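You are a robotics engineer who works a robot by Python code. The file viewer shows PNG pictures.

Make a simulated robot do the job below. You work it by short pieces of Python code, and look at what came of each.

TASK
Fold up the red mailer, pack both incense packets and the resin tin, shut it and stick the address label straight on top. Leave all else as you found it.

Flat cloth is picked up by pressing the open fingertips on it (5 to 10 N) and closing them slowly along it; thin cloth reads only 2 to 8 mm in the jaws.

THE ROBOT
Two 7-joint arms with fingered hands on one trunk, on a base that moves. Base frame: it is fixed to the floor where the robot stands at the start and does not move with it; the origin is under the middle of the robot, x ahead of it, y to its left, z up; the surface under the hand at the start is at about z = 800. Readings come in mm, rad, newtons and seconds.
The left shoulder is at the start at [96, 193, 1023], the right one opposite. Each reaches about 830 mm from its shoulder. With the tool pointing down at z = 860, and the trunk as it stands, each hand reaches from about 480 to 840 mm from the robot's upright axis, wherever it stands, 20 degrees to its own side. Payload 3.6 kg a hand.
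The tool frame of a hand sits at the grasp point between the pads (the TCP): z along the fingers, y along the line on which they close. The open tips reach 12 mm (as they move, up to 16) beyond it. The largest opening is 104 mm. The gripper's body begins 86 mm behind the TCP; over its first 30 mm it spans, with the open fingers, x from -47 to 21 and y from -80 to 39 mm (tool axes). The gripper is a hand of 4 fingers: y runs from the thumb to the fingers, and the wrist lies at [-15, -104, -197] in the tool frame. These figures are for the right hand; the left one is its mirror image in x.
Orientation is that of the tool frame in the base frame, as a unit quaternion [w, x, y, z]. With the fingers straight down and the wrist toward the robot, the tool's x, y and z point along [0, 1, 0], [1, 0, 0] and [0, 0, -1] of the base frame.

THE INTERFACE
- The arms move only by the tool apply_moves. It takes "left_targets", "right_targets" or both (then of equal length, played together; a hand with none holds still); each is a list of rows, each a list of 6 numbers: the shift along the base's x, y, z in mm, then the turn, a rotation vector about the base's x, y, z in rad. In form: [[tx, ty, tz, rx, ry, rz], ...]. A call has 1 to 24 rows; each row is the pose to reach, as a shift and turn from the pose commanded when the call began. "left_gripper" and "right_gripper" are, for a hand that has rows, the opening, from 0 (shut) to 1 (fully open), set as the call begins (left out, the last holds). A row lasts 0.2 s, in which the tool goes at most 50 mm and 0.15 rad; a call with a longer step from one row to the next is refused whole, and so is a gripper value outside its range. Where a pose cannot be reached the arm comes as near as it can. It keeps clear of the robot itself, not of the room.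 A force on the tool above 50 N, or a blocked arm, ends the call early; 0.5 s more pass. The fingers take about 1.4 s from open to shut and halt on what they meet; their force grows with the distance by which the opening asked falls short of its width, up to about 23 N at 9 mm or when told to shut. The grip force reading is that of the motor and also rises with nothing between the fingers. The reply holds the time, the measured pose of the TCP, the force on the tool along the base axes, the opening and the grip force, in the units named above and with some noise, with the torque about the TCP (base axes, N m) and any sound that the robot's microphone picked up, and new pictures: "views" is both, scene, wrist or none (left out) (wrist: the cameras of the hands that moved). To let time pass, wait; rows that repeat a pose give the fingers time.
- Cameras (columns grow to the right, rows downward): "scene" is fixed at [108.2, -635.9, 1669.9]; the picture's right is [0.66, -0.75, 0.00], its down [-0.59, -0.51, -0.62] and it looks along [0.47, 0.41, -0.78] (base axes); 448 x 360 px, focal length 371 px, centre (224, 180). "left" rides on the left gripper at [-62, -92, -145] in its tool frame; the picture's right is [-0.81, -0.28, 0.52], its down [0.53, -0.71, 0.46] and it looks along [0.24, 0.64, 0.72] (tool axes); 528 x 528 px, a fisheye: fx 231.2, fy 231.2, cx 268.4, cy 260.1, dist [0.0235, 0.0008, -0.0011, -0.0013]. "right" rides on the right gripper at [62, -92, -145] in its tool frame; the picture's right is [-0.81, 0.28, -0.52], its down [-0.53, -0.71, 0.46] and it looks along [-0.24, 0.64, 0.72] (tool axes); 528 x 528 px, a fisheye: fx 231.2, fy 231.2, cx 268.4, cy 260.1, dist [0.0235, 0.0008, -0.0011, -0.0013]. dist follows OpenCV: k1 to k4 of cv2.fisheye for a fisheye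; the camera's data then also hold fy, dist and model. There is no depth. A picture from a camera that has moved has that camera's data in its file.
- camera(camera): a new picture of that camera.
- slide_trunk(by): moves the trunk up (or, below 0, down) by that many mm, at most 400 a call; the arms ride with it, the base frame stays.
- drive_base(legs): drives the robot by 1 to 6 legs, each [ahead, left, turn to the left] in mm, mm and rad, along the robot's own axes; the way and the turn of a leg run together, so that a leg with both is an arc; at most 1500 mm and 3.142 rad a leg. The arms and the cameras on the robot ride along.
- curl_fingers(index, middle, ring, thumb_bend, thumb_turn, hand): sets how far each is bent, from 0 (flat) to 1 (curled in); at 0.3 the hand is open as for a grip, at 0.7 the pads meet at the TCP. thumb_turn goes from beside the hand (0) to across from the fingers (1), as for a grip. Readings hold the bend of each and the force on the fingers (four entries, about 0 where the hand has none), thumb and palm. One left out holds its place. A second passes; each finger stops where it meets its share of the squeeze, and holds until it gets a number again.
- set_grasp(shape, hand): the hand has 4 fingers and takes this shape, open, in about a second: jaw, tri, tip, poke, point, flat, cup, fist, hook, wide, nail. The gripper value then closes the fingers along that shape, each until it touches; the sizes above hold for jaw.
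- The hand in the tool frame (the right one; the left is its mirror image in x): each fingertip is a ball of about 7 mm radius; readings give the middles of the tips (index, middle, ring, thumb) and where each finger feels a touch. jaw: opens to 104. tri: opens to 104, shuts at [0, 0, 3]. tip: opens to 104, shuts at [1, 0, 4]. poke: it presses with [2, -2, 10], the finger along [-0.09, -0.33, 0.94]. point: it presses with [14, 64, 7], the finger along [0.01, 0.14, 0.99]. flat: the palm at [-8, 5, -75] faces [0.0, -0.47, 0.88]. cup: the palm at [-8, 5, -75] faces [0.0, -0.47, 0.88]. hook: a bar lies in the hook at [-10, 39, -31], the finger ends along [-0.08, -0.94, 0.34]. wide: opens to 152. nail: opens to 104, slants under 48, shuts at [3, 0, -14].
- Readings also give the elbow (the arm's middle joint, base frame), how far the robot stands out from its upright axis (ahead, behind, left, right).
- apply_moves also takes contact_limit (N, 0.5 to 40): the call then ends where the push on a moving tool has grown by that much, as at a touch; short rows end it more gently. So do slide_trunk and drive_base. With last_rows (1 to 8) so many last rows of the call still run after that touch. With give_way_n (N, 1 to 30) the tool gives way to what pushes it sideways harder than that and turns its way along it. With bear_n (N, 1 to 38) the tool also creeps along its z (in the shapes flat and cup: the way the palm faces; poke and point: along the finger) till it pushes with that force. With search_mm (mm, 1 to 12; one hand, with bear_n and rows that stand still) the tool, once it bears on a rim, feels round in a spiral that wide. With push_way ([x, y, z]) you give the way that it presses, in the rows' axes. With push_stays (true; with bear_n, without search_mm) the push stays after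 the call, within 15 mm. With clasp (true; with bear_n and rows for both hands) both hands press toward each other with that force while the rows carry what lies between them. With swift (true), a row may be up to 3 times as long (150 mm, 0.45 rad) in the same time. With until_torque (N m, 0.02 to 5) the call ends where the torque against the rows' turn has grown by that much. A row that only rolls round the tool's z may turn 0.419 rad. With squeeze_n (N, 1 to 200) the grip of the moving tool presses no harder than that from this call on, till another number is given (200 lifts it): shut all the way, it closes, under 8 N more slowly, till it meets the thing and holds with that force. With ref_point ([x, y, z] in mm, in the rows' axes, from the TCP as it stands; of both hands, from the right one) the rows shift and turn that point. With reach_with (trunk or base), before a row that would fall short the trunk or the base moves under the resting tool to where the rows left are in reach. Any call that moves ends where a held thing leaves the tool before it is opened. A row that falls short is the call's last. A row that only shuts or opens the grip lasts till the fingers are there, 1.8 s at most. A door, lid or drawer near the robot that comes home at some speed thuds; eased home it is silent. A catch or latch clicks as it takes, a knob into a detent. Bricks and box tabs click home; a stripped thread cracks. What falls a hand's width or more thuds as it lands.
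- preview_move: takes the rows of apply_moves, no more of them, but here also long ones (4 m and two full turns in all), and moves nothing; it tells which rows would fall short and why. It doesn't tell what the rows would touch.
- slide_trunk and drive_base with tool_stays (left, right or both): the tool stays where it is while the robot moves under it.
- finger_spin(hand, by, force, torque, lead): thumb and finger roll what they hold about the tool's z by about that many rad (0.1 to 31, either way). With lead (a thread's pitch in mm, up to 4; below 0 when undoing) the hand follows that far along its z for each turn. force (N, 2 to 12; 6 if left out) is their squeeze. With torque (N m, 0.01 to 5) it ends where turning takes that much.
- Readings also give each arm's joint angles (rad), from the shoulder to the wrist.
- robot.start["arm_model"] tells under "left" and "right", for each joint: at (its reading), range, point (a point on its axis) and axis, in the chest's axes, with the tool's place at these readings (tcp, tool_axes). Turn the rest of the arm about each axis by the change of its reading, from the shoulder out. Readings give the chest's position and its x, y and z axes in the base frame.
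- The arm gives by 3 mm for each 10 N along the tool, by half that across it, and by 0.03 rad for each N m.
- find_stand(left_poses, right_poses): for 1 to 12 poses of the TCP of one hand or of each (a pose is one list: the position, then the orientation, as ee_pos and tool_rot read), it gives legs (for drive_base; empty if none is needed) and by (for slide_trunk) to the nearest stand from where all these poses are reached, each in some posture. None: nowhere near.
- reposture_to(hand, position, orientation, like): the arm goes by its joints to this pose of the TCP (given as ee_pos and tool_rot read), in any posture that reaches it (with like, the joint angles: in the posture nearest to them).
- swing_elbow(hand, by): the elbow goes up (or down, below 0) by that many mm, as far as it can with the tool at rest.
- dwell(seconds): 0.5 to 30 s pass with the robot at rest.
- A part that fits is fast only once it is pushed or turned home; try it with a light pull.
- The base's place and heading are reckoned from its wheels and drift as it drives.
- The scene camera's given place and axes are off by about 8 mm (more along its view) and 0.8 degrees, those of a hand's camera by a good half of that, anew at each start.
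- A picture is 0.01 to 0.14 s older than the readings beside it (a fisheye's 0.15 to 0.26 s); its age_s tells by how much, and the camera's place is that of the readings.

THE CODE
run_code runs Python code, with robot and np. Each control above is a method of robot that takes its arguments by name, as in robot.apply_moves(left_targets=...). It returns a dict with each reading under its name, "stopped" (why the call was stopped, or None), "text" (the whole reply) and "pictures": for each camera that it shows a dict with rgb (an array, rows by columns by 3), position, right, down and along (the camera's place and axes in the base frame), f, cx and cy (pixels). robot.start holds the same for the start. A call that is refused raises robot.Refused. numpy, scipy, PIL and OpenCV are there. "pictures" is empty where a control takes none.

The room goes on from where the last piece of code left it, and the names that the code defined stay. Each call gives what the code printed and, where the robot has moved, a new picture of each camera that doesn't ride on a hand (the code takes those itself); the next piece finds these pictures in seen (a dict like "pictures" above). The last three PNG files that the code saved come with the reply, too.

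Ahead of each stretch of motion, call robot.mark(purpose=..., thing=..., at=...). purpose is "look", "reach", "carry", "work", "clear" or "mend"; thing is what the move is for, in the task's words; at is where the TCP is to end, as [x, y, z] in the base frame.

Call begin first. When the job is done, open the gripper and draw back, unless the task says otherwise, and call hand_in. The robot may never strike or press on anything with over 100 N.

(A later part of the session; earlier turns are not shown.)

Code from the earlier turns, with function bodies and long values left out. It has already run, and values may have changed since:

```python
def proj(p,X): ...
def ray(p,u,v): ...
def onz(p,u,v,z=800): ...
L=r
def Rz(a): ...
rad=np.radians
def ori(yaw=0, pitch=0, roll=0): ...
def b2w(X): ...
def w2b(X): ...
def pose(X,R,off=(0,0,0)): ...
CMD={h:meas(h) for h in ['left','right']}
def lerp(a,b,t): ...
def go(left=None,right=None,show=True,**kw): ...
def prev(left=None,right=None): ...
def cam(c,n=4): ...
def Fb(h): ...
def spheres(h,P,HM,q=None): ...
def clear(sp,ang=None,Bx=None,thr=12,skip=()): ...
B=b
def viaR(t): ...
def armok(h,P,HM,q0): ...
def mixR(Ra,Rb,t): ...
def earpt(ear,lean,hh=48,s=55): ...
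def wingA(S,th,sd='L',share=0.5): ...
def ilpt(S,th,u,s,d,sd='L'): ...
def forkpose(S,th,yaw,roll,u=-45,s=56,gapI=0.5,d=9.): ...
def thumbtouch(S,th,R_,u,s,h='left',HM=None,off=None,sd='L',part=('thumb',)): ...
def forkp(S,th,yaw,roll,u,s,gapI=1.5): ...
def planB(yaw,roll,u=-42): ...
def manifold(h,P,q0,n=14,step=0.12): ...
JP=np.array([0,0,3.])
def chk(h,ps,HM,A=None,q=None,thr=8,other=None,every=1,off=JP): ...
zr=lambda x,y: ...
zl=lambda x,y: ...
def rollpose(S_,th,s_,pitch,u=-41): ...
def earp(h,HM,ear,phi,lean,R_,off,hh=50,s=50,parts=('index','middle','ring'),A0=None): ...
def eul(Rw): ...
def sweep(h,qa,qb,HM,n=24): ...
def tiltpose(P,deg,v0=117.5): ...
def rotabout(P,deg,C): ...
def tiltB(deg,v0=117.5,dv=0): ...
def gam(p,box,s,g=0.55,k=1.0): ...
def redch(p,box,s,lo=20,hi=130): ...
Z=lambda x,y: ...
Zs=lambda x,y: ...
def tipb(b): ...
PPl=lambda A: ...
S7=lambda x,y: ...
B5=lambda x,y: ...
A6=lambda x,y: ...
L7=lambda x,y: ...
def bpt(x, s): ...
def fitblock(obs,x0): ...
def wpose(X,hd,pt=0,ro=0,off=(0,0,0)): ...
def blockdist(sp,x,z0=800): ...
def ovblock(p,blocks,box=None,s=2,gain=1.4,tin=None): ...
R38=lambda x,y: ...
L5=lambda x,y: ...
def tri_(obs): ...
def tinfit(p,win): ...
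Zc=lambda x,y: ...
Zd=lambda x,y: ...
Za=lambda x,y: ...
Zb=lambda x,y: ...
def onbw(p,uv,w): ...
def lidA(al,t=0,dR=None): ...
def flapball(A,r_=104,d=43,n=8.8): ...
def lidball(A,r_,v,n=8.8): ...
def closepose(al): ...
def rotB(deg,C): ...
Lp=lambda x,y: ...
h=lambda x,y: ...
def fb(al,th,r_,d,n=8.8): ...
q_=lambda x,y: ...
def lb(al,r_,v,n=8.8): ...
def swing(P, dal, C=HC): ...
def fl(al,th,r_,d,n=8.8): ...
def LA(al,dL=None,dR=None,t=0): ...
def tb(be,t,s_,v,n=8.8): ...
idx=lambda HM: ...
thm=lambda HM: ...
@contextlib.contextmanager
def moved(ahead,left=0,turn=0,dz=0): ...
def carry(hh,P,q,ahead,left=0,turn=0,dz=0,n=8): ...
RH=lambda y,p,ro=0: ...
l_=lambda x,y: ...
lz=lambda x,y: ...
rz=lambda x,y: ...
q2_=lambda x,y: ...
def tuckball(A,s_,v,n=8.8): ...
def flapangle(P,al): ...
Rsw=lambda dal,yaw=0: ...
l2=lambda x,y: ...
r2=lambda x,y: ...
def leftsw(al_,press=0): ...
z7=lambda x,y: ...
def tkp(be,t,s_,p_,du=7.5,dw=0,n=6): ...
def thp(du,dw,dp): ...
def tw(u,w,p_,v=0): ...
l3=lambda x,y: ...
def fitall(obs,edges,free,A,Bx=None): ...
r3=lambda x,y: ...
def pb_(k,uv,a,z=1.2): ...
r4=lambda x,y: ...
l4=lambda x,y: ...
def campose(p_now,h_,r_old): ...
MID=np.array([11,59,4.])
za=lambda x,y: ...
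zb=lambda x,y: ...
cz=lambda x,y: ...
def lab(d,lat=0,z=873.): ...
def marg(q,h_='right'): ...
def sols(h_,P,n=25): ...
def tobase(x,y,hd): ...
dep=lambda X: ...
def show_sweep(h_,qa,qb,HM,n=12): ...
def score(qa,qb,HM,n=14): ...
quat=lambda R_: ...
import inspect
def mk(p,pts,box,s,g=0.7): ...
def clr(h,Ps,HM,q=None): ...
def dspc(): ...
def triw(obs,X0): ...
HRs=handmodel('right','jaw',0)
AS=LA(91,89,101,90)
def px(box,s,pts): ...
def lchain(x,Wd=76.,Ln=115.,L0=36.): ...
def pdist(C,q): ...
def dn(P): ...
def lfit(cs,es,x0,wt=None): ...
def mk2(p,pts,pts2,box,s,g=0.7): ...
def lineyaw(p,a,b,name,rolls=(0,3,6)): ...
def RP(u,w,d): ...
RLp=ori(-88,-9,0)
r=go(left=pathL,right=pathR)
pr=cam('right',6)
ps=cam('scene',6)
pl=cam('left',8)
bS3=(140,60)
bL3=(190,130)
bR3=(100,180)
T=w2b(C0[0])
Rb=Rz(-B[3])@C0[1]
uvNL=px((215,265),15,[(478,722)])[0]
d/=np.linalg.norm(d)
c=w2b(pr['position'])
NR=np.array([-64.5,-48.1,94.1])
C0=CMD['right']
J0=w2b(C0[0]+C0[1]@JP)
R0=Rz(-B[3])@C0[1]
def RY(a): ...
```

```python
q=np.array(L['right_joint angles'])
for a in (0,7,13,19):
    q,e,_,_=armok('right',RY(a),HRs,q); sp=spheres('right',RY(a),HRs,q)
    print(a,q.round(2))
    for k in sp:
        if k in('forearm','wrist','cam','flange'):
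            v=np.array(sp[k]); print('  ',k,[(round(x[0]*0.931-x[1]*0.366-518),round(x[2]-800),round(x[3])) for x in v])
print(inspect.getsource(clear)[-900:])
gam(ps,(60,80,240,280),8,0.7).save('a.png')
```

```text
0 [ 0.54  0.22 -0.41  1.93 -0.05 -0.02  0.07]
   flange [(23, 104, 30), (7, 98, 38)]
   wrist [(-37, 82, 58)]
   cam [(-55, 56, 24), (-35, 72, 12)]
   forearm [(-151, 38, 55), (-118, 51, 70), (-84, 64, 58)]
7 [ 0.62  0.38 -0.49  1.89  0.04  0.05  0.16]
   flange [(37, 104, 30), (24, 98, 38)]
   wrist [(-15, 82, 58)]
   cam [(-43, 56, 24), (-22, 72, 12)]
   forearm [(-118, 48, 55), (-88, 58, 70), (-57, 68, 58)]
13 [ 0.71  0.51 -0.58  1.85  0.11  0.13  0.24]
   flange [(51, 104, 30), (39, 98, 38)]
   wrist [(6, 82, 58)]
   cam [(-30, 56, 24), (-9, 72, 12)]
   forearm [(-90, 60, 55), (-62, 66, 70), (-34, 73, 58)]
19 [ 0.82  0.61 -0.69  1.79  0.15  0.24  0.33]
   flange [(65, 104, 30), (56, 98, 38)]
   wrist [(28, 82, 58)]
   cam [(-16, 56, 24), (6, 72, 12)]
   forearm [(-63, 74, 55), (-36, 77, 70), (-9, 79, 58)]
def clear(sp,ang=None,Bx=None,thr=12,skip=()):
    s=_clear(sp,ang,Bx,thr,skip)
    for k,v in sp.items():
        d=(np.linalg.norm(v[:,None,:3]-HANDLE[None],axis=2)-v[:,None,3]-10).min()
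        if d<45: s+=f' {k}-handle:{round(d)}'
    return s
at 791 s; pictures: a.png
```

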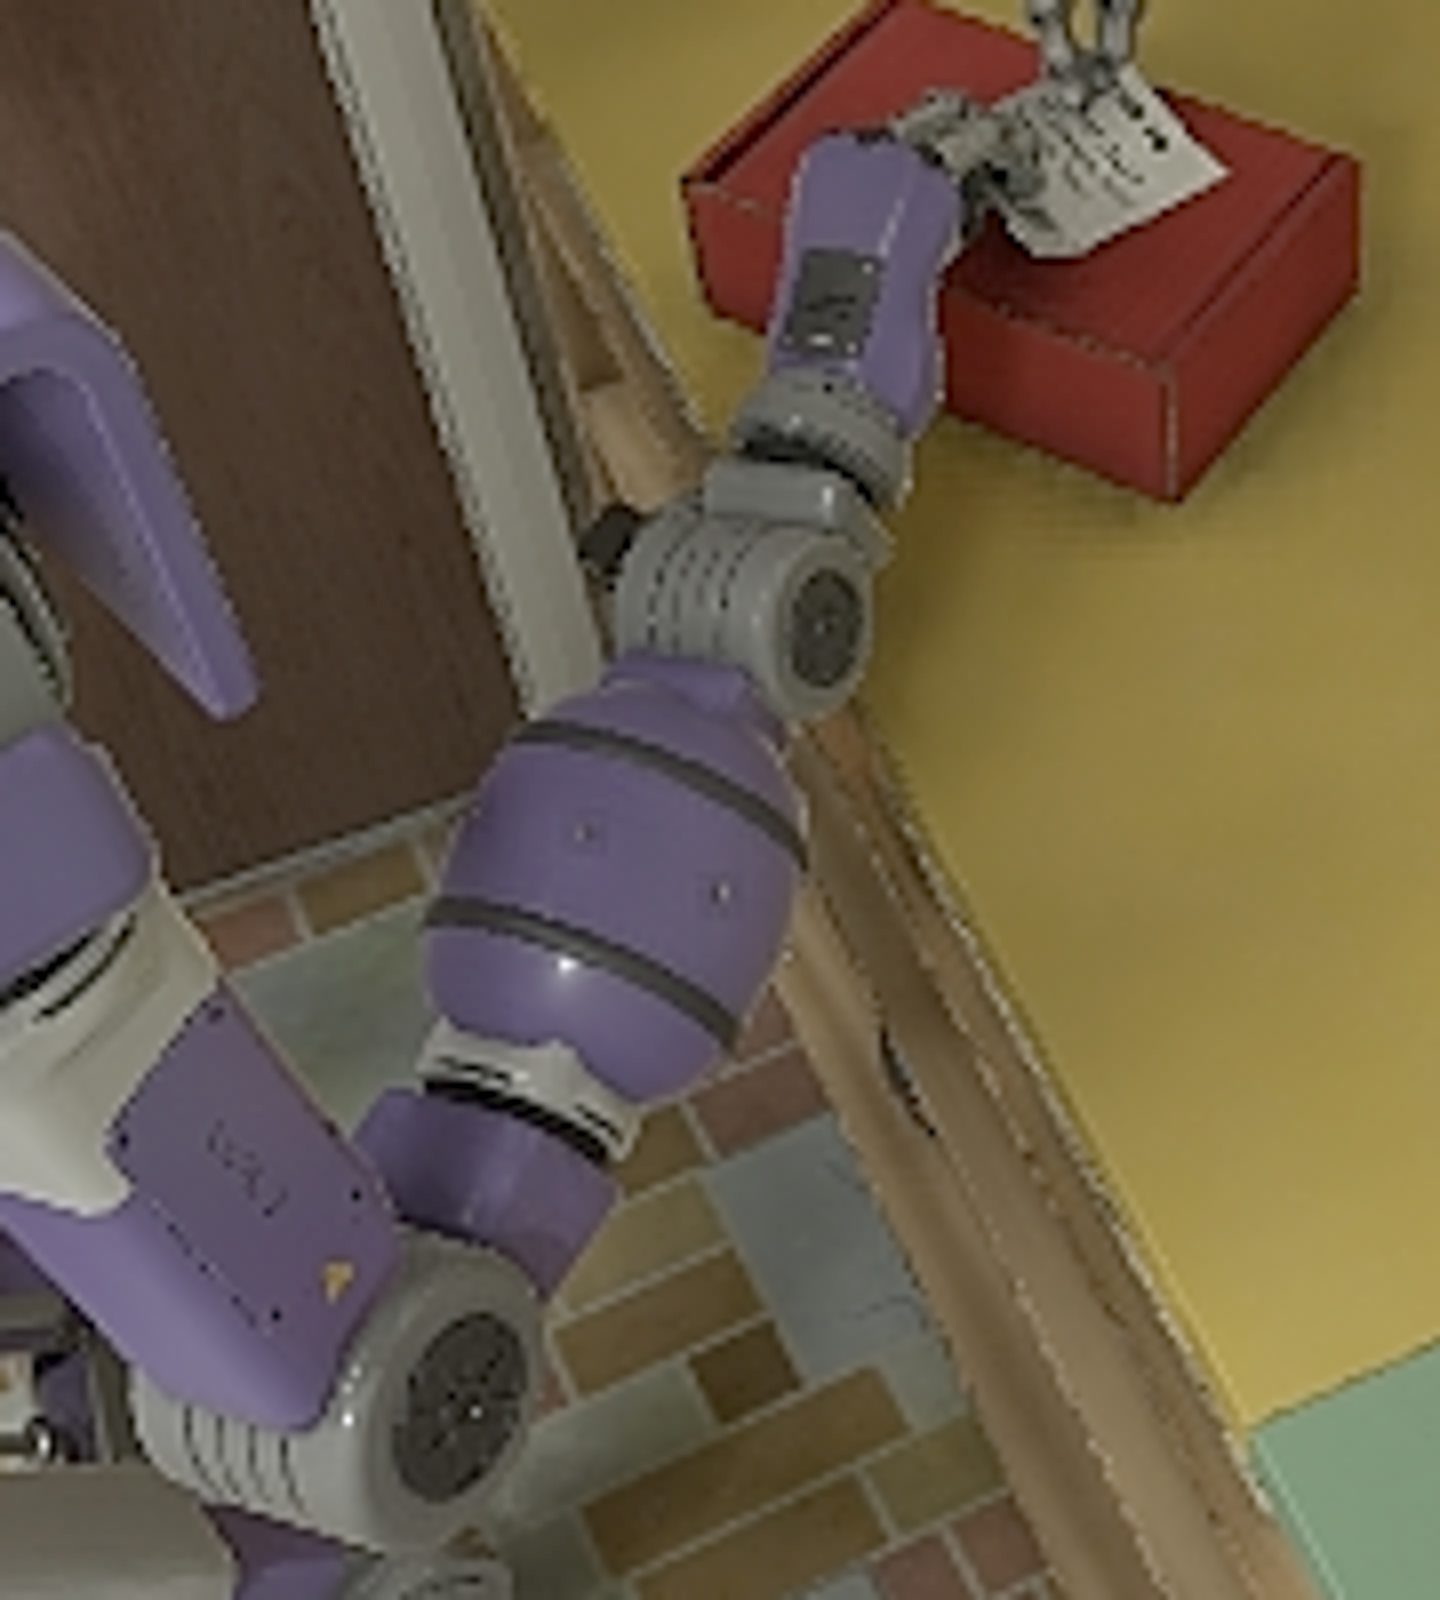

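```python
for q_ in [(1000,1000),(880,760),(1240,1440)]:
    X=onz(ps,*px((60,80),8,[q_])[0],800); print('edge dep',round(X[0]*0.931-X[1]*0.366-518))
robot.mark(purpose='mend',thing='address label',at=[float(x) for x in RY(19)[0].round(0)])
r=go(right=[RY(a) for a in (1.5,3.5,5.5,7,7)],contact_limit=3)
pr=cam('right',6); ps=cam('scene',6); pl=cam('left',8)
gam(pr,(100,180,360,420),5,0.55).save('a.png')
gam(ps,(140,60,240,150),15,0.7).save('b.png')
gam(pl,(190,130,390,330),8,0.8).save('c.png')
```

```text
edge dep -5
edge dep -3
edge dep -3
t=792.1 stopped=None
 left: box=[ 18.8  40.6 116.4] err=[ 0.8 -1.7  0.2] rerr=0.010 F=[-0.8 -0.4  0.2] T=[0.0, 0.01, 0.01] gap=102.1 ff=[0.0, 0.0, 0.0, 0.1, 0.2, 0.0]
   tips=[[14.1, -18.2, 103.9], [31.6, -15.9, 103.6], [47.0, -15.8, 105.5], [17.5, 100.3, 123.9]] q=[2.0, 0.44, -1.43, 1.21, 1.69, -1.21, -0.53] elb=[-132.  348.  314.]
 right: box=[-47.2 -11.2 100.9] err=[-1.9 -0.3 -0.2] rerr=0.003 F=[0.3 0.2 0.6] T=[-0.01, 0.0, 0.0] gap=0.0 ff=[11.5, 6.6, 0.0, 0.0, 15.4, 0.0]
   tips=[[-44.6, -3.0, 101.3], [-39.7, -19.5, 105.0], [-41.2, -35.9, 108.7], [-46.3, -14.0, 99.4]] q=[0.61, 0.38, -0.48, 1.9, 0.04, 0.05, 0.16] elb=[-537. -154.   48.]
 | right_touch: [[3.6, 1.9, 2.9], [-8.1, 1.1, 3.3], -, [-1.6, 1.8, 1.8]]
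at 792 s; pictures: scene, a.png, b.png, c.png
```

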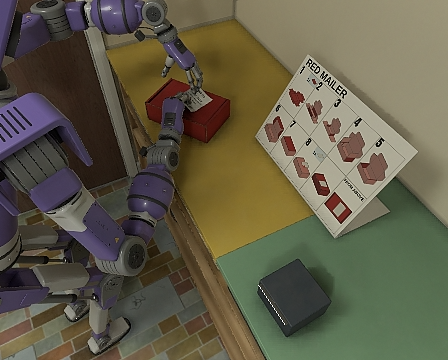

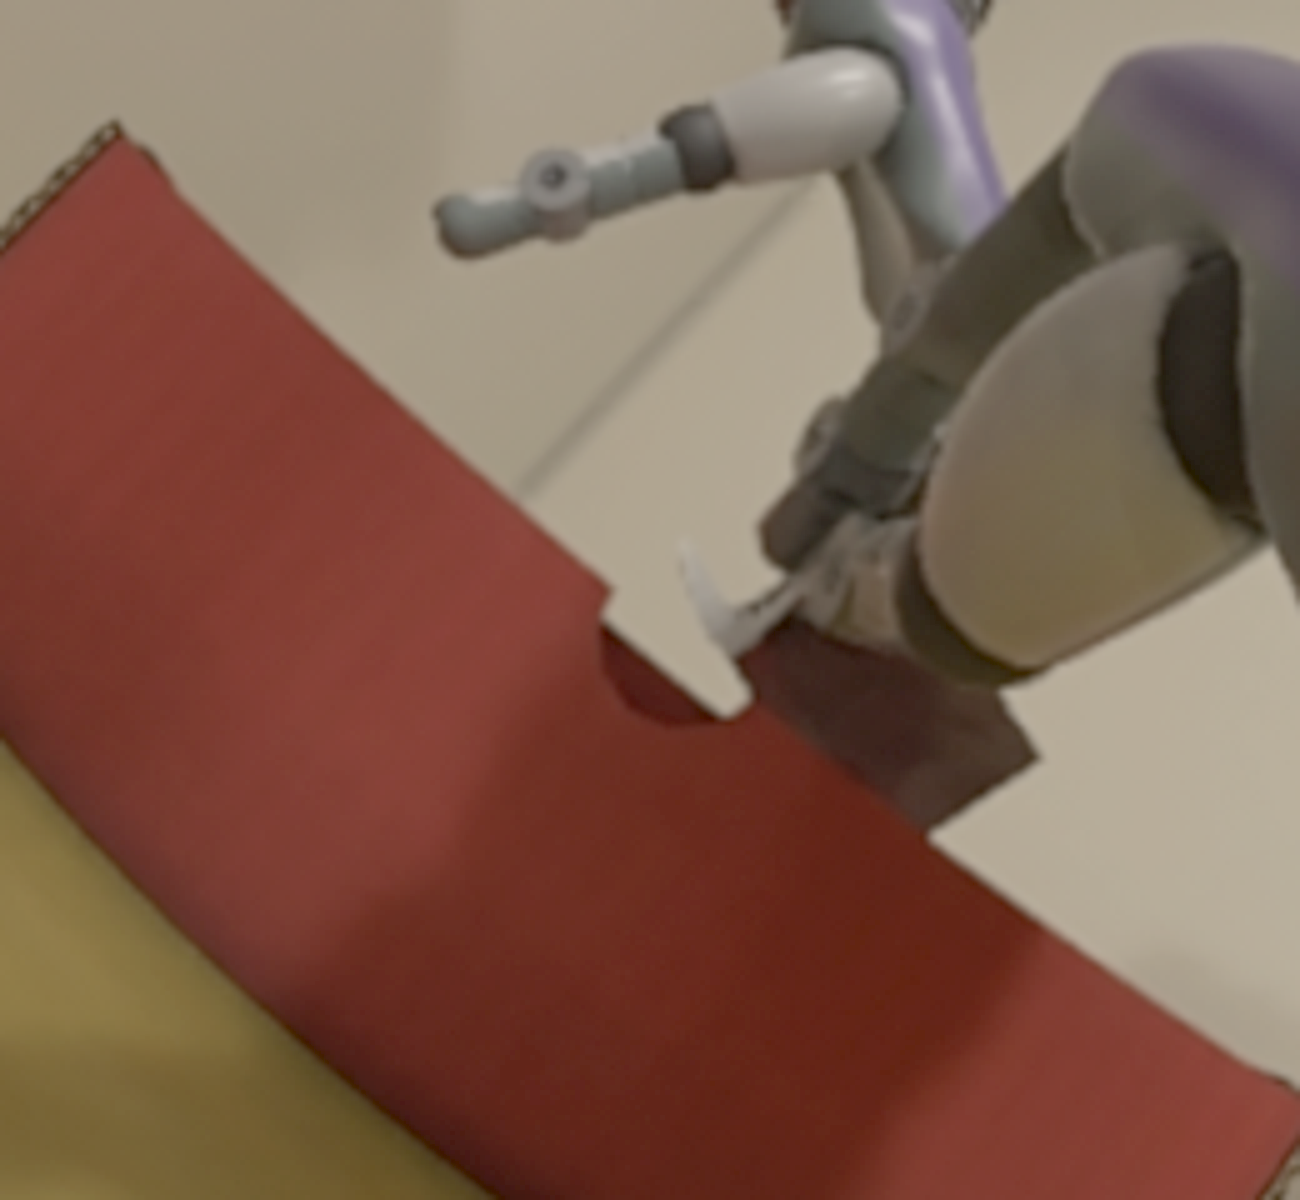

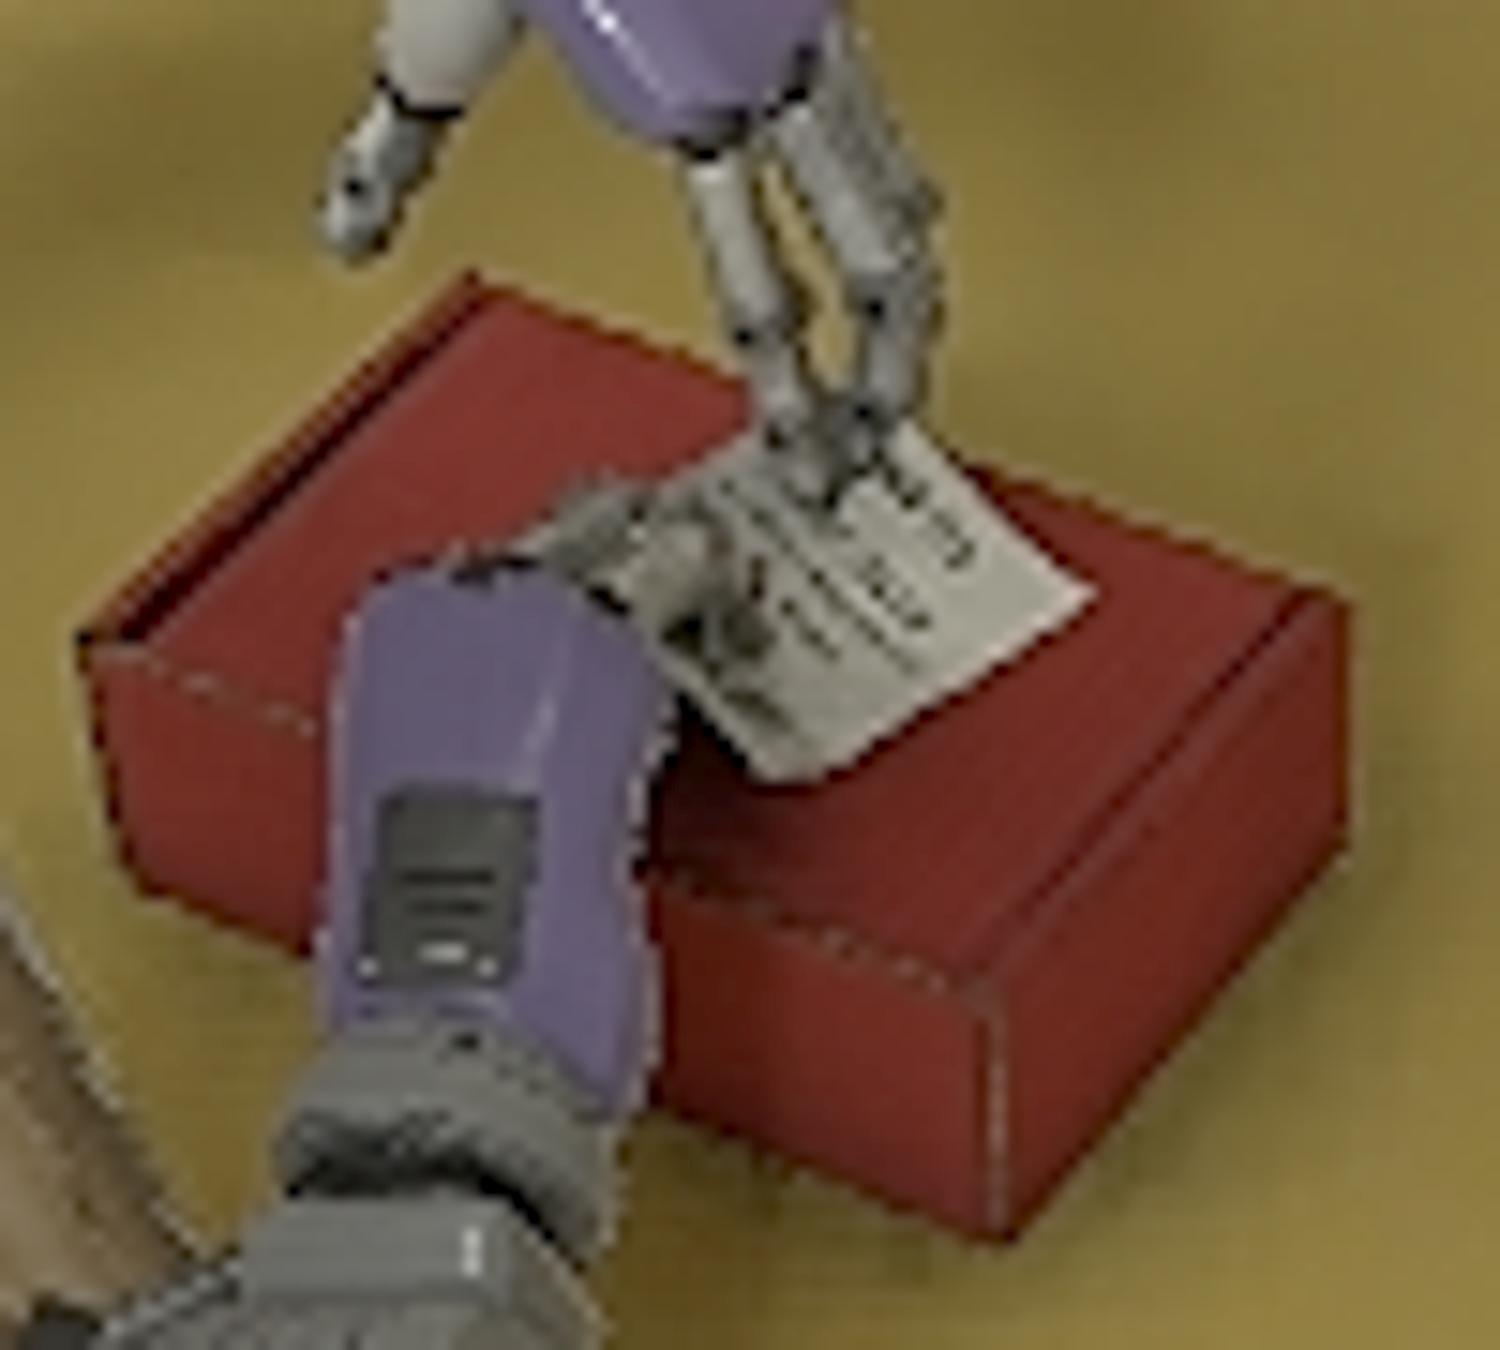

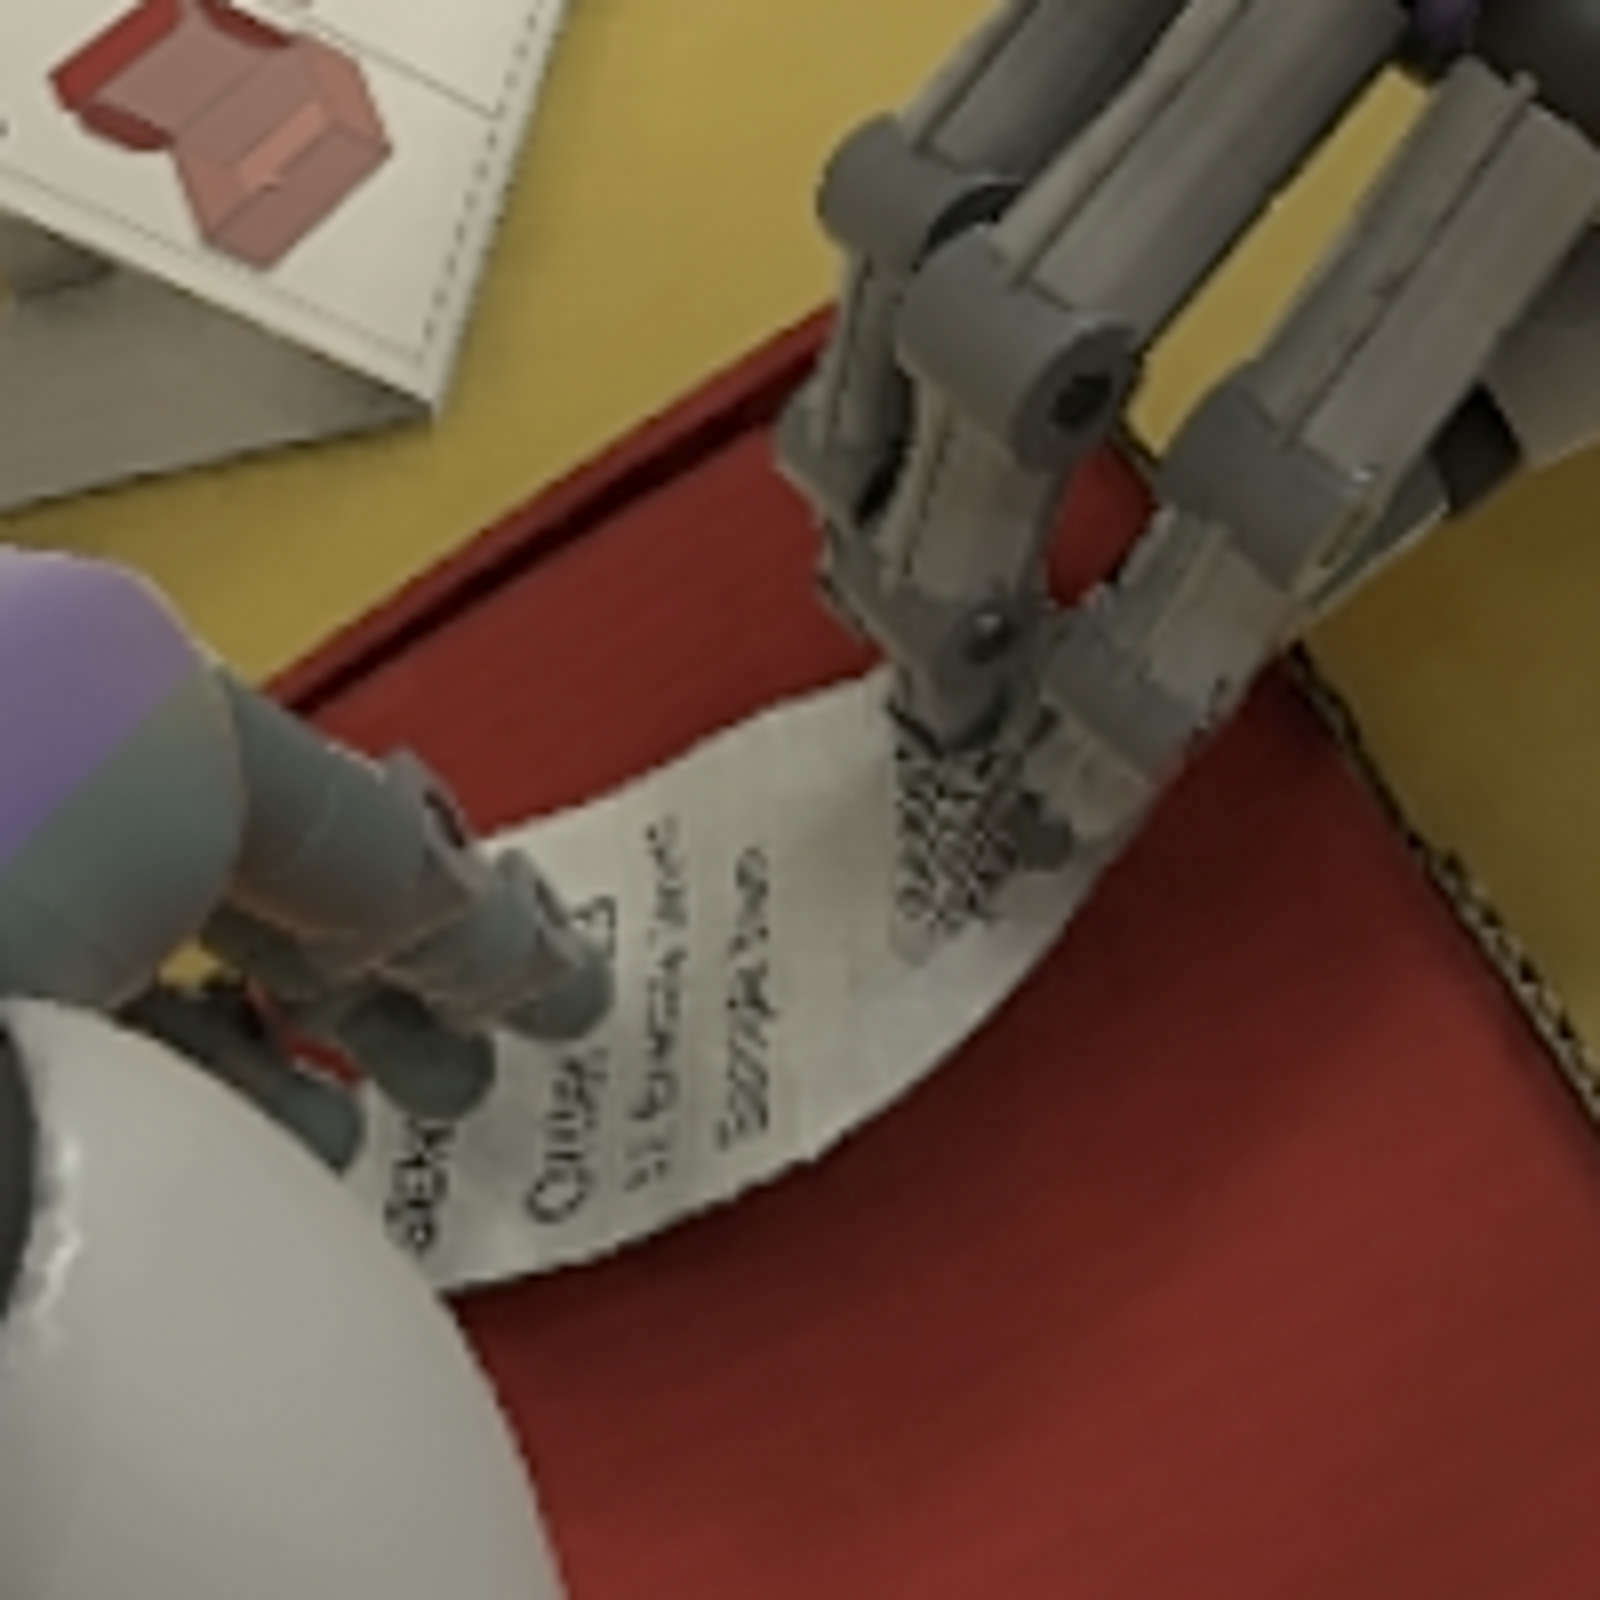

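```python
def edge3(pA,qsA,pB,qsB):
    # points of camera A on the curve traced in camera B
    C=np.array(qsB); out=[]
    for q in qsA:
        best=None
        ws=np.arange(60,125,0.5); ds=[pdist(C,proj(pB,onz(pA,*q,800+w))) for w in ws]
        i=int(np.argmin(np.abs(ds))); out.append(w2b(onz(pA,*q,800+ws[i])).round(1).tolist()+[round(float(ds[i]),1)])
    return out
RL=px(bL3,8,[(490,840),(640,775),(770,712),(885,672)]); RS=px(bS3,15,[(1098,595),(960,680),(830,770),(762,780)])
print(edge3(pl,RL,ps,RS))
print([w2b(onz(ps,*q,873.5)).round(0).tolist() for q in RS]); print([w2b(onz(pl,*q,873.5)).round(0).tolist() for q in RL])
for nm,a,b in [('text4',(745,1150),(752,850)),('text3',(645,1190),(662,820)),('order',(555,1220),(590,900))]:
    lineyaw(pl,*px(bL3,8,[a,b]),nm,(0,10,20))
lineyaw(pl,*px(bL3,8,[(1590,1110),(1130,425)]),'box front',(0,))
```

```text
[[24.7, -63.3, 74.5, 0.0], [1.7, -57.8, 75.0, -0.1], [-17.7, -54.0, 76.0, 0.0], [-33.0, -49.7, 75.5, 0.1]]
[[46.0, -69.0, 74.0], [6.0, -57.0, 74.0], [-32.0, -49.0, 74.0], [-42.0, -38.0, 74.0]]
[[25.0, -64.0, 74.0], [2.0, -59.0, 74.0], [-17.0, -56.0, 74.0], [-33.0, -51.0, 74.0]]
text4 [-0.82  0.38 -0.42] [-25.0, -20.3, -15.4]
text3 [-0.8   0.37 -0.47] [-25.1, -19.7, -14.0]
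order [-0.75  0.4  -0.52] [-28.0, -21.8, -15.2]
box front [-0.99  0.04  0.17] [-2.2]
at 792 s; pictures: none, as the robot has not moved
```

```python
r=go(right=[RY(a) for a in (9,12,15,18,20,20.5,20.5)],contact_limit=3)
pr=cam('right',6); ps=cam('scene',6); pl=cam('left',8)
gam(pr,(100,180,360,420),5,0.55).save('a.png')
gam(ps,(140,60,240,150),15,0.7).save('b.png')
gam(pl,(190,130,390,330),8,0.8).save('c.png')
```

```text
t=794.0 stopped=None
 left: box=[ 18.8  40.5 116.4] err=[ 0.8 -1.8  0.2] rerr=0.012 F=[-0.2 -0.7 -0.2] T=[0.06, 0.02, 0.0] gap=102.1 ff=[0.1, 0.0, 0.1, 0.1, 0.1, 0.0]
   tips=[[14.0, -18.3, 103.9], [31.5, -16.0, 103.6], [46.8, -15.9, 105.4], [17.6, 100.2, 124.0]] q=[2.0, 0.44, -1.43, 1.21, 1.69, -1.21, -0.53] elb=[-132.  348.  314.]
 right: box=[-48.  -14.8 100.3] err=[-2.9  0.9 -0.8] rerr=0.003 F=[1.5 1.  0.1] T=[-0.02, 0.0, 0.01] gap=0.0 ff=[15.8, 4.8, 0.0, 0.1, 18.6, 0.0]
   tips=[[-46.4, -6.6, 100.9], [-39.3, -23.3, 104.5], [-36.5, -37.5, 108.1], [-46.4, -16.1, 99.4]] q=[0.83, 0.63, -0.7, 1.78, 0.14, 0.26, 0.36] elb=[-508. -231.   97.]
 | right_touch: [[3.0, 2.1, 3.3], [-8.4, -1.2, 2.4], -, [-0.1, 1.1, 1.5]]
at 794 s; pictures: scene, a.png, b.png, c.png
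```

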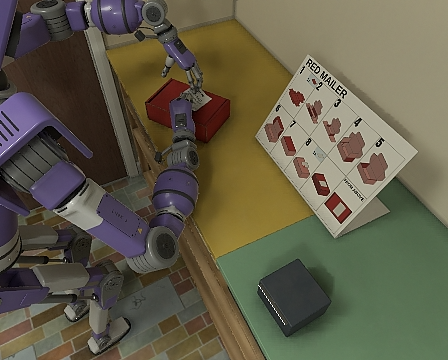

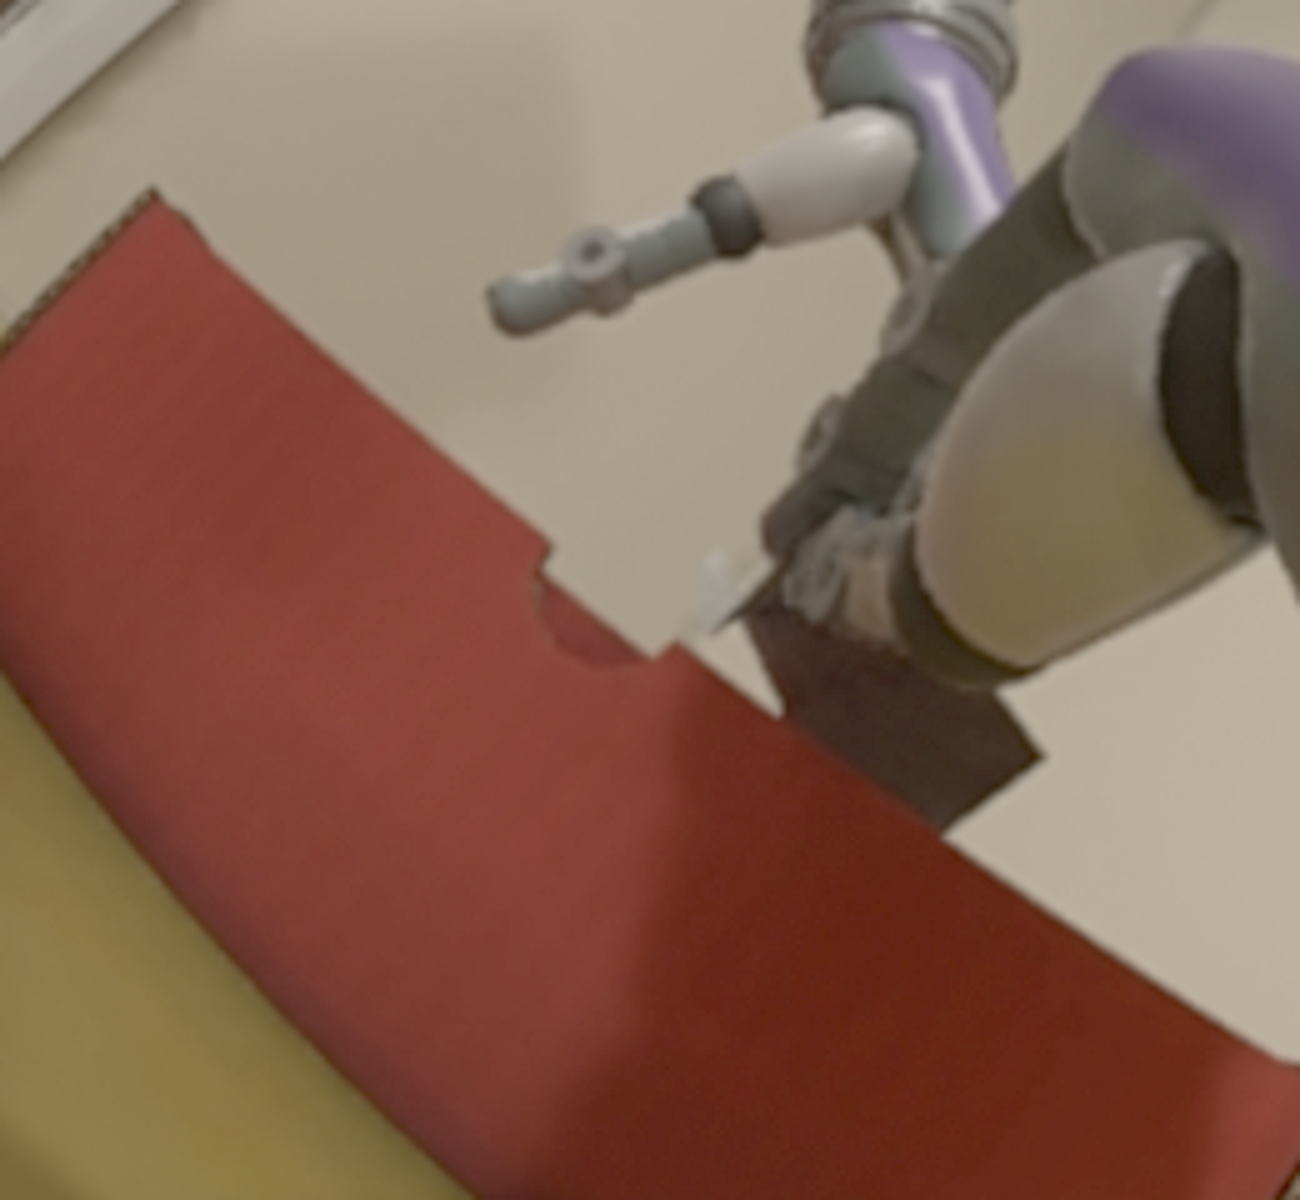

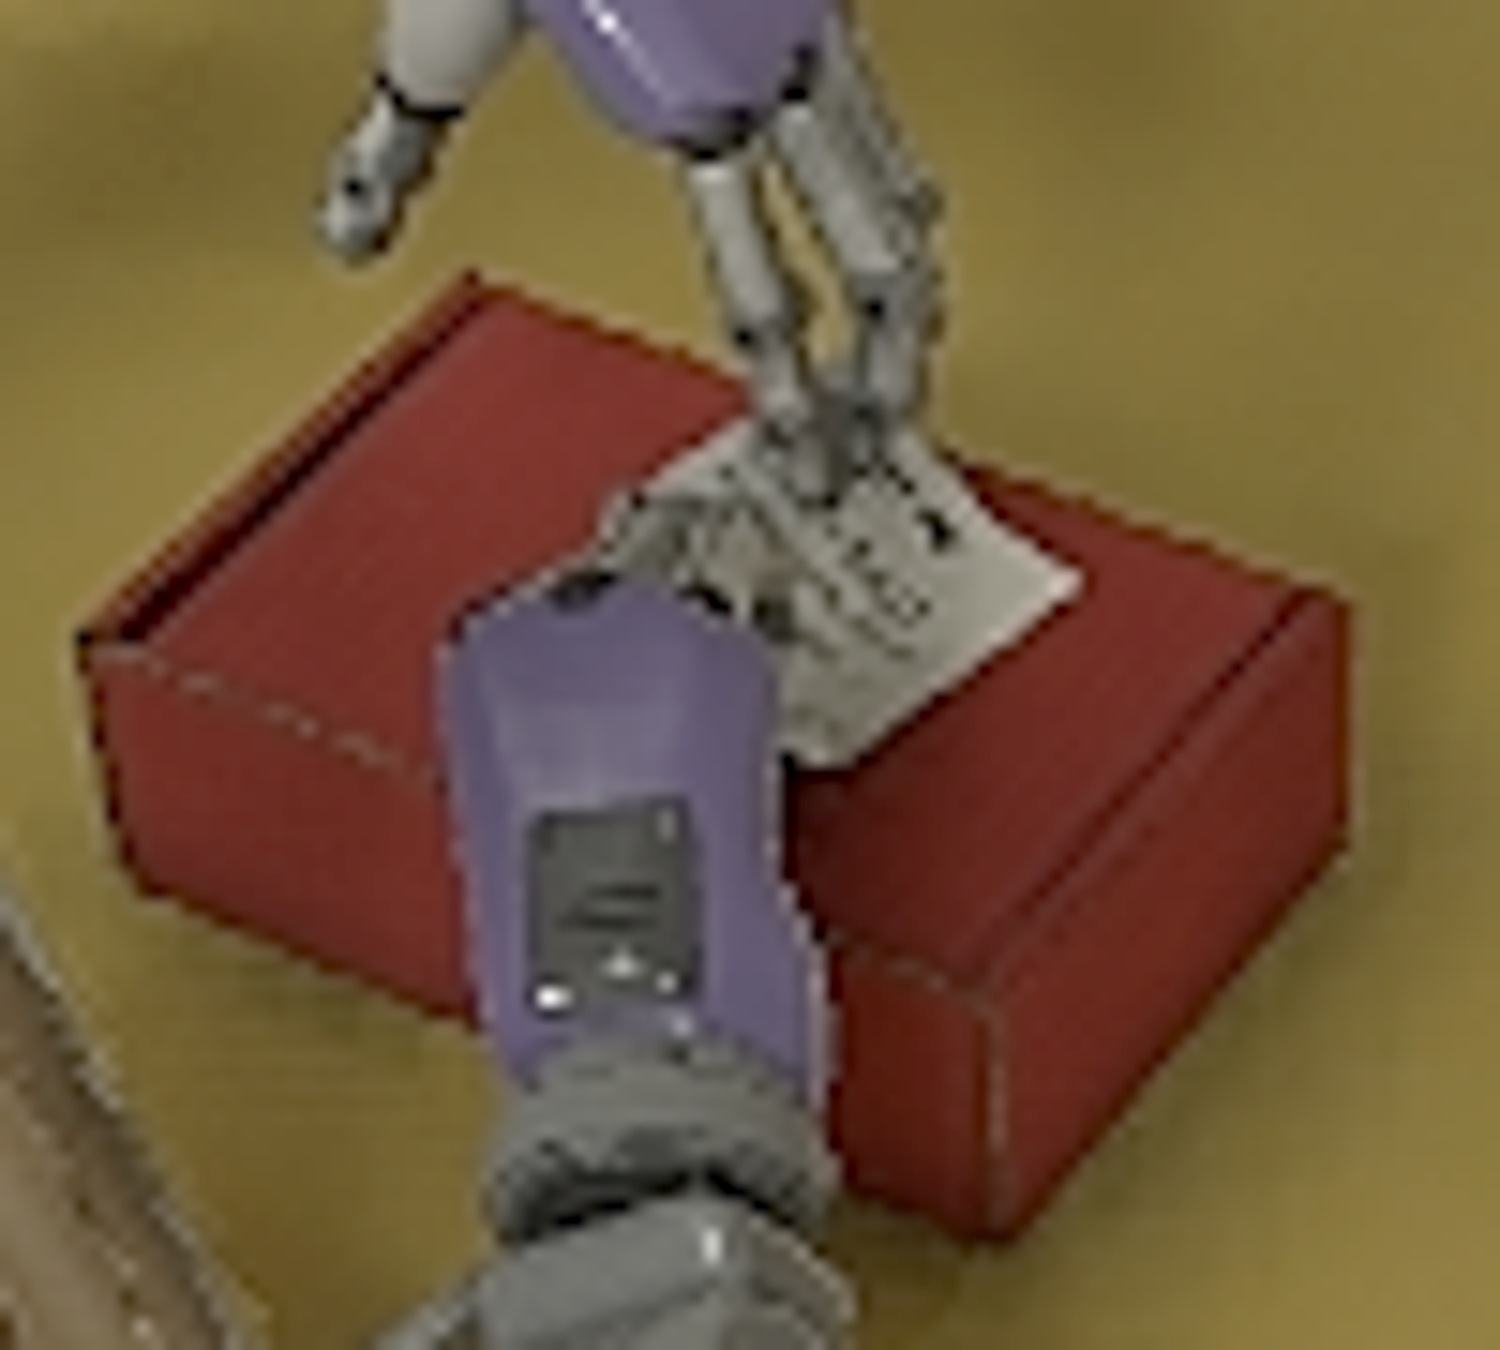

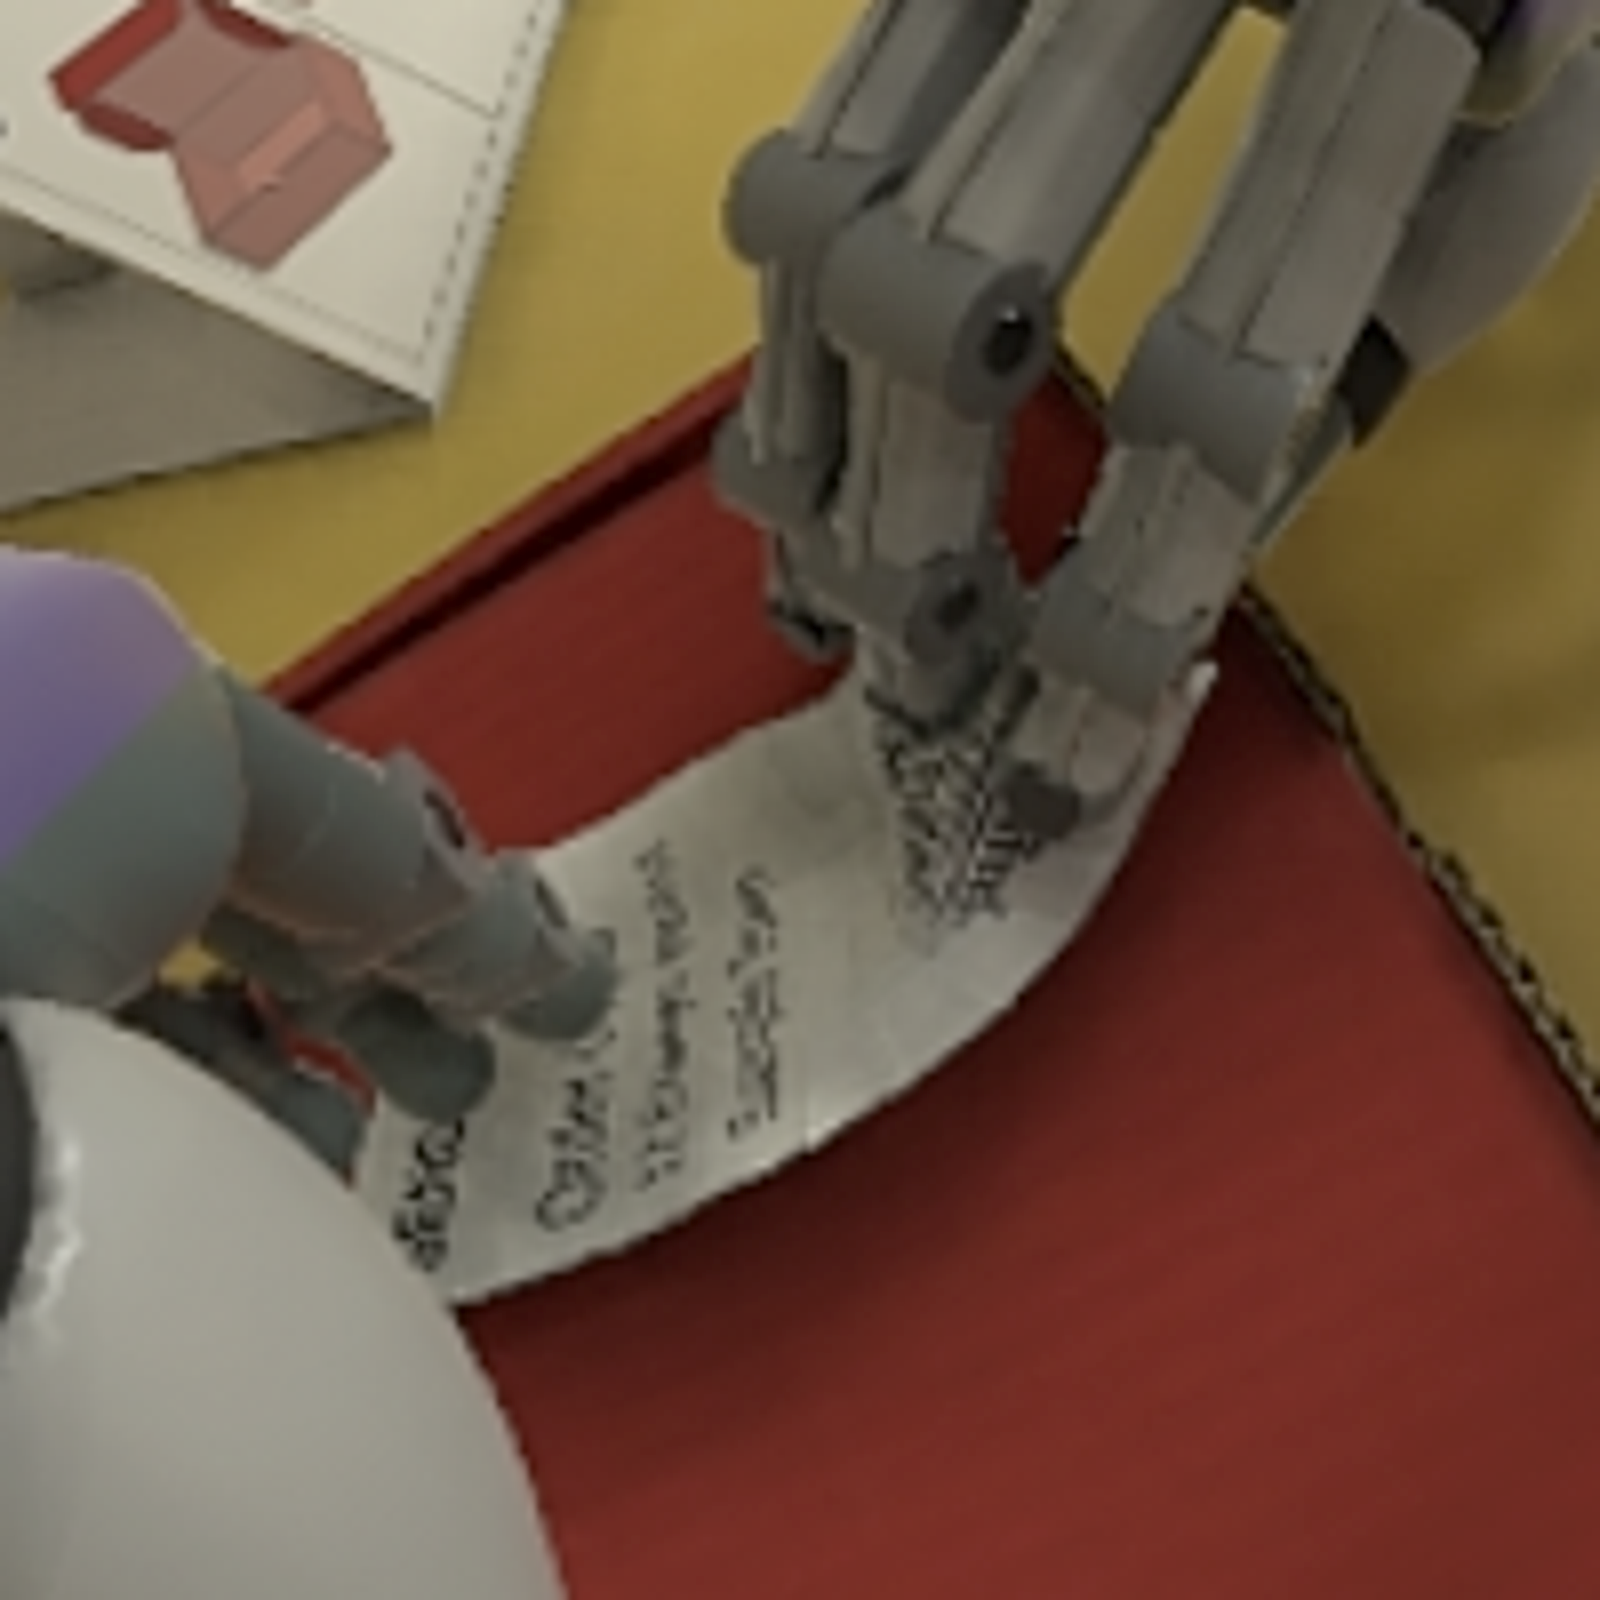

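```python
C0=CMD['right']
H3=pose((-30,-12,152),ori(9,74,-10),JP)
pathR=[C0,lerp(C0,H3,0.04)]+[lerp(C0,H3,t) for t in (0.12,0.24,0.38,0.54,0.7,0.86,1,1)]
pathL=[pose((u,v,w),RLp,MID) for u,v,w in [(31,-13,111),(31,-8,120),(31,2,130),(31,16,138),(30,32,142),(29,48,142),(28,62,138),(28,72,132),(28,78,126),(28,78,126)]]
clr('right',pathR[::2],HRs)
robot.mark(purpose='mend',thing='address label',at=[float(x) for x in H3[0].round(0)])
r=go(left=pathL,right=pathR,contact_limit=5)
pr=cam('right',6); ps=cam('scene',6); pl=cam('left',8)
gam(pr,(120,190,360,420),6,0.55).save('a.png')
gam(ps,(140,60,240,150),15,0.7).save('b.png')
gam(pl,(170,110,370,310),8,0.8).save('c.png')
```

```text
0 [713.  70. 901.] e 0 [ 0.8  0.6 -0.7  1.8  0.1  0.3  0.4] {'wrist/ctr': 24, 'cam/ctr': 33, 'forearm/ctr': 14}
1 [714.  71. 907.] e 0 [ 0.8  0.6 -0.7  1.8  0.1  0.2  0.3] {'wrist/ctr': 28, 'forearm/ctr': 16}
2 [717.  72. 921.] e 0 [ 0.7  0.5 -0.6  1.8  0.1  0.2  0.3] {'wrist/ctr': 35, 'forearm/ctr': 22}
3 [721.  74. 937.] e 0 [ 0.7  0.4 -0.5  1.9  0.1  0.1  0.2] {'forearm/ctr': 32}
4 [724.  76. 953.] e 0 [ 0.6  0.3 -0.4  1.9  0.   0.   0.1] {}
t=799.3 stopped=None
 left: box=[ 15.7 135.5 137.8] err=[ 0.8  0.2 -1.4] rerr=0.012 F=[ 1.  -0.3 -0.7] T=[0.01, -0.01, 0.01] gap=102.1 ff=[0.1, 0.0, 0.1, 0.0, 0.0, 0.0]
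   tips=[[10.9, 76.7, 125.3], [28.5, 79.0, 125.0], [43.8, 79.1, 126.8], [14.6, 195.2, 145.4]] q=[2.04, 0.71, -1.43, 1.43, 1.77, -1.25, -0.57] elb=[-153.  431.  329.]
 right: box=[-34.1 -12.  154.1] err=[-1.2  0.3  1.3] rerr=0.004 F=[0.2 0.3 0.6] T=[0.0, 0.0, -0.03] gap=0.0 ff=[19.9, 6.0, 0.0, 0.0, 26.8, 0.0]
   tips=[[-29.9, -4.5, 156.4], [-29.8, -22.3, 155.1], [-31.6, -38.6, 158.3], [-32.8, -11.9, 152.4]] q=[0.62, 0.26, -0.42, 1.96, 0.0, 0.01, 0.11] elb=[-523. -118.   37.]
 | right_touch: [[2.4, 3.0, 3.2], [-7.6, -1.6, 2.6], -, [1.1, 1.4, 3.0]]
at 799 s; pictures: scene, a.png, b.png, c.png
```

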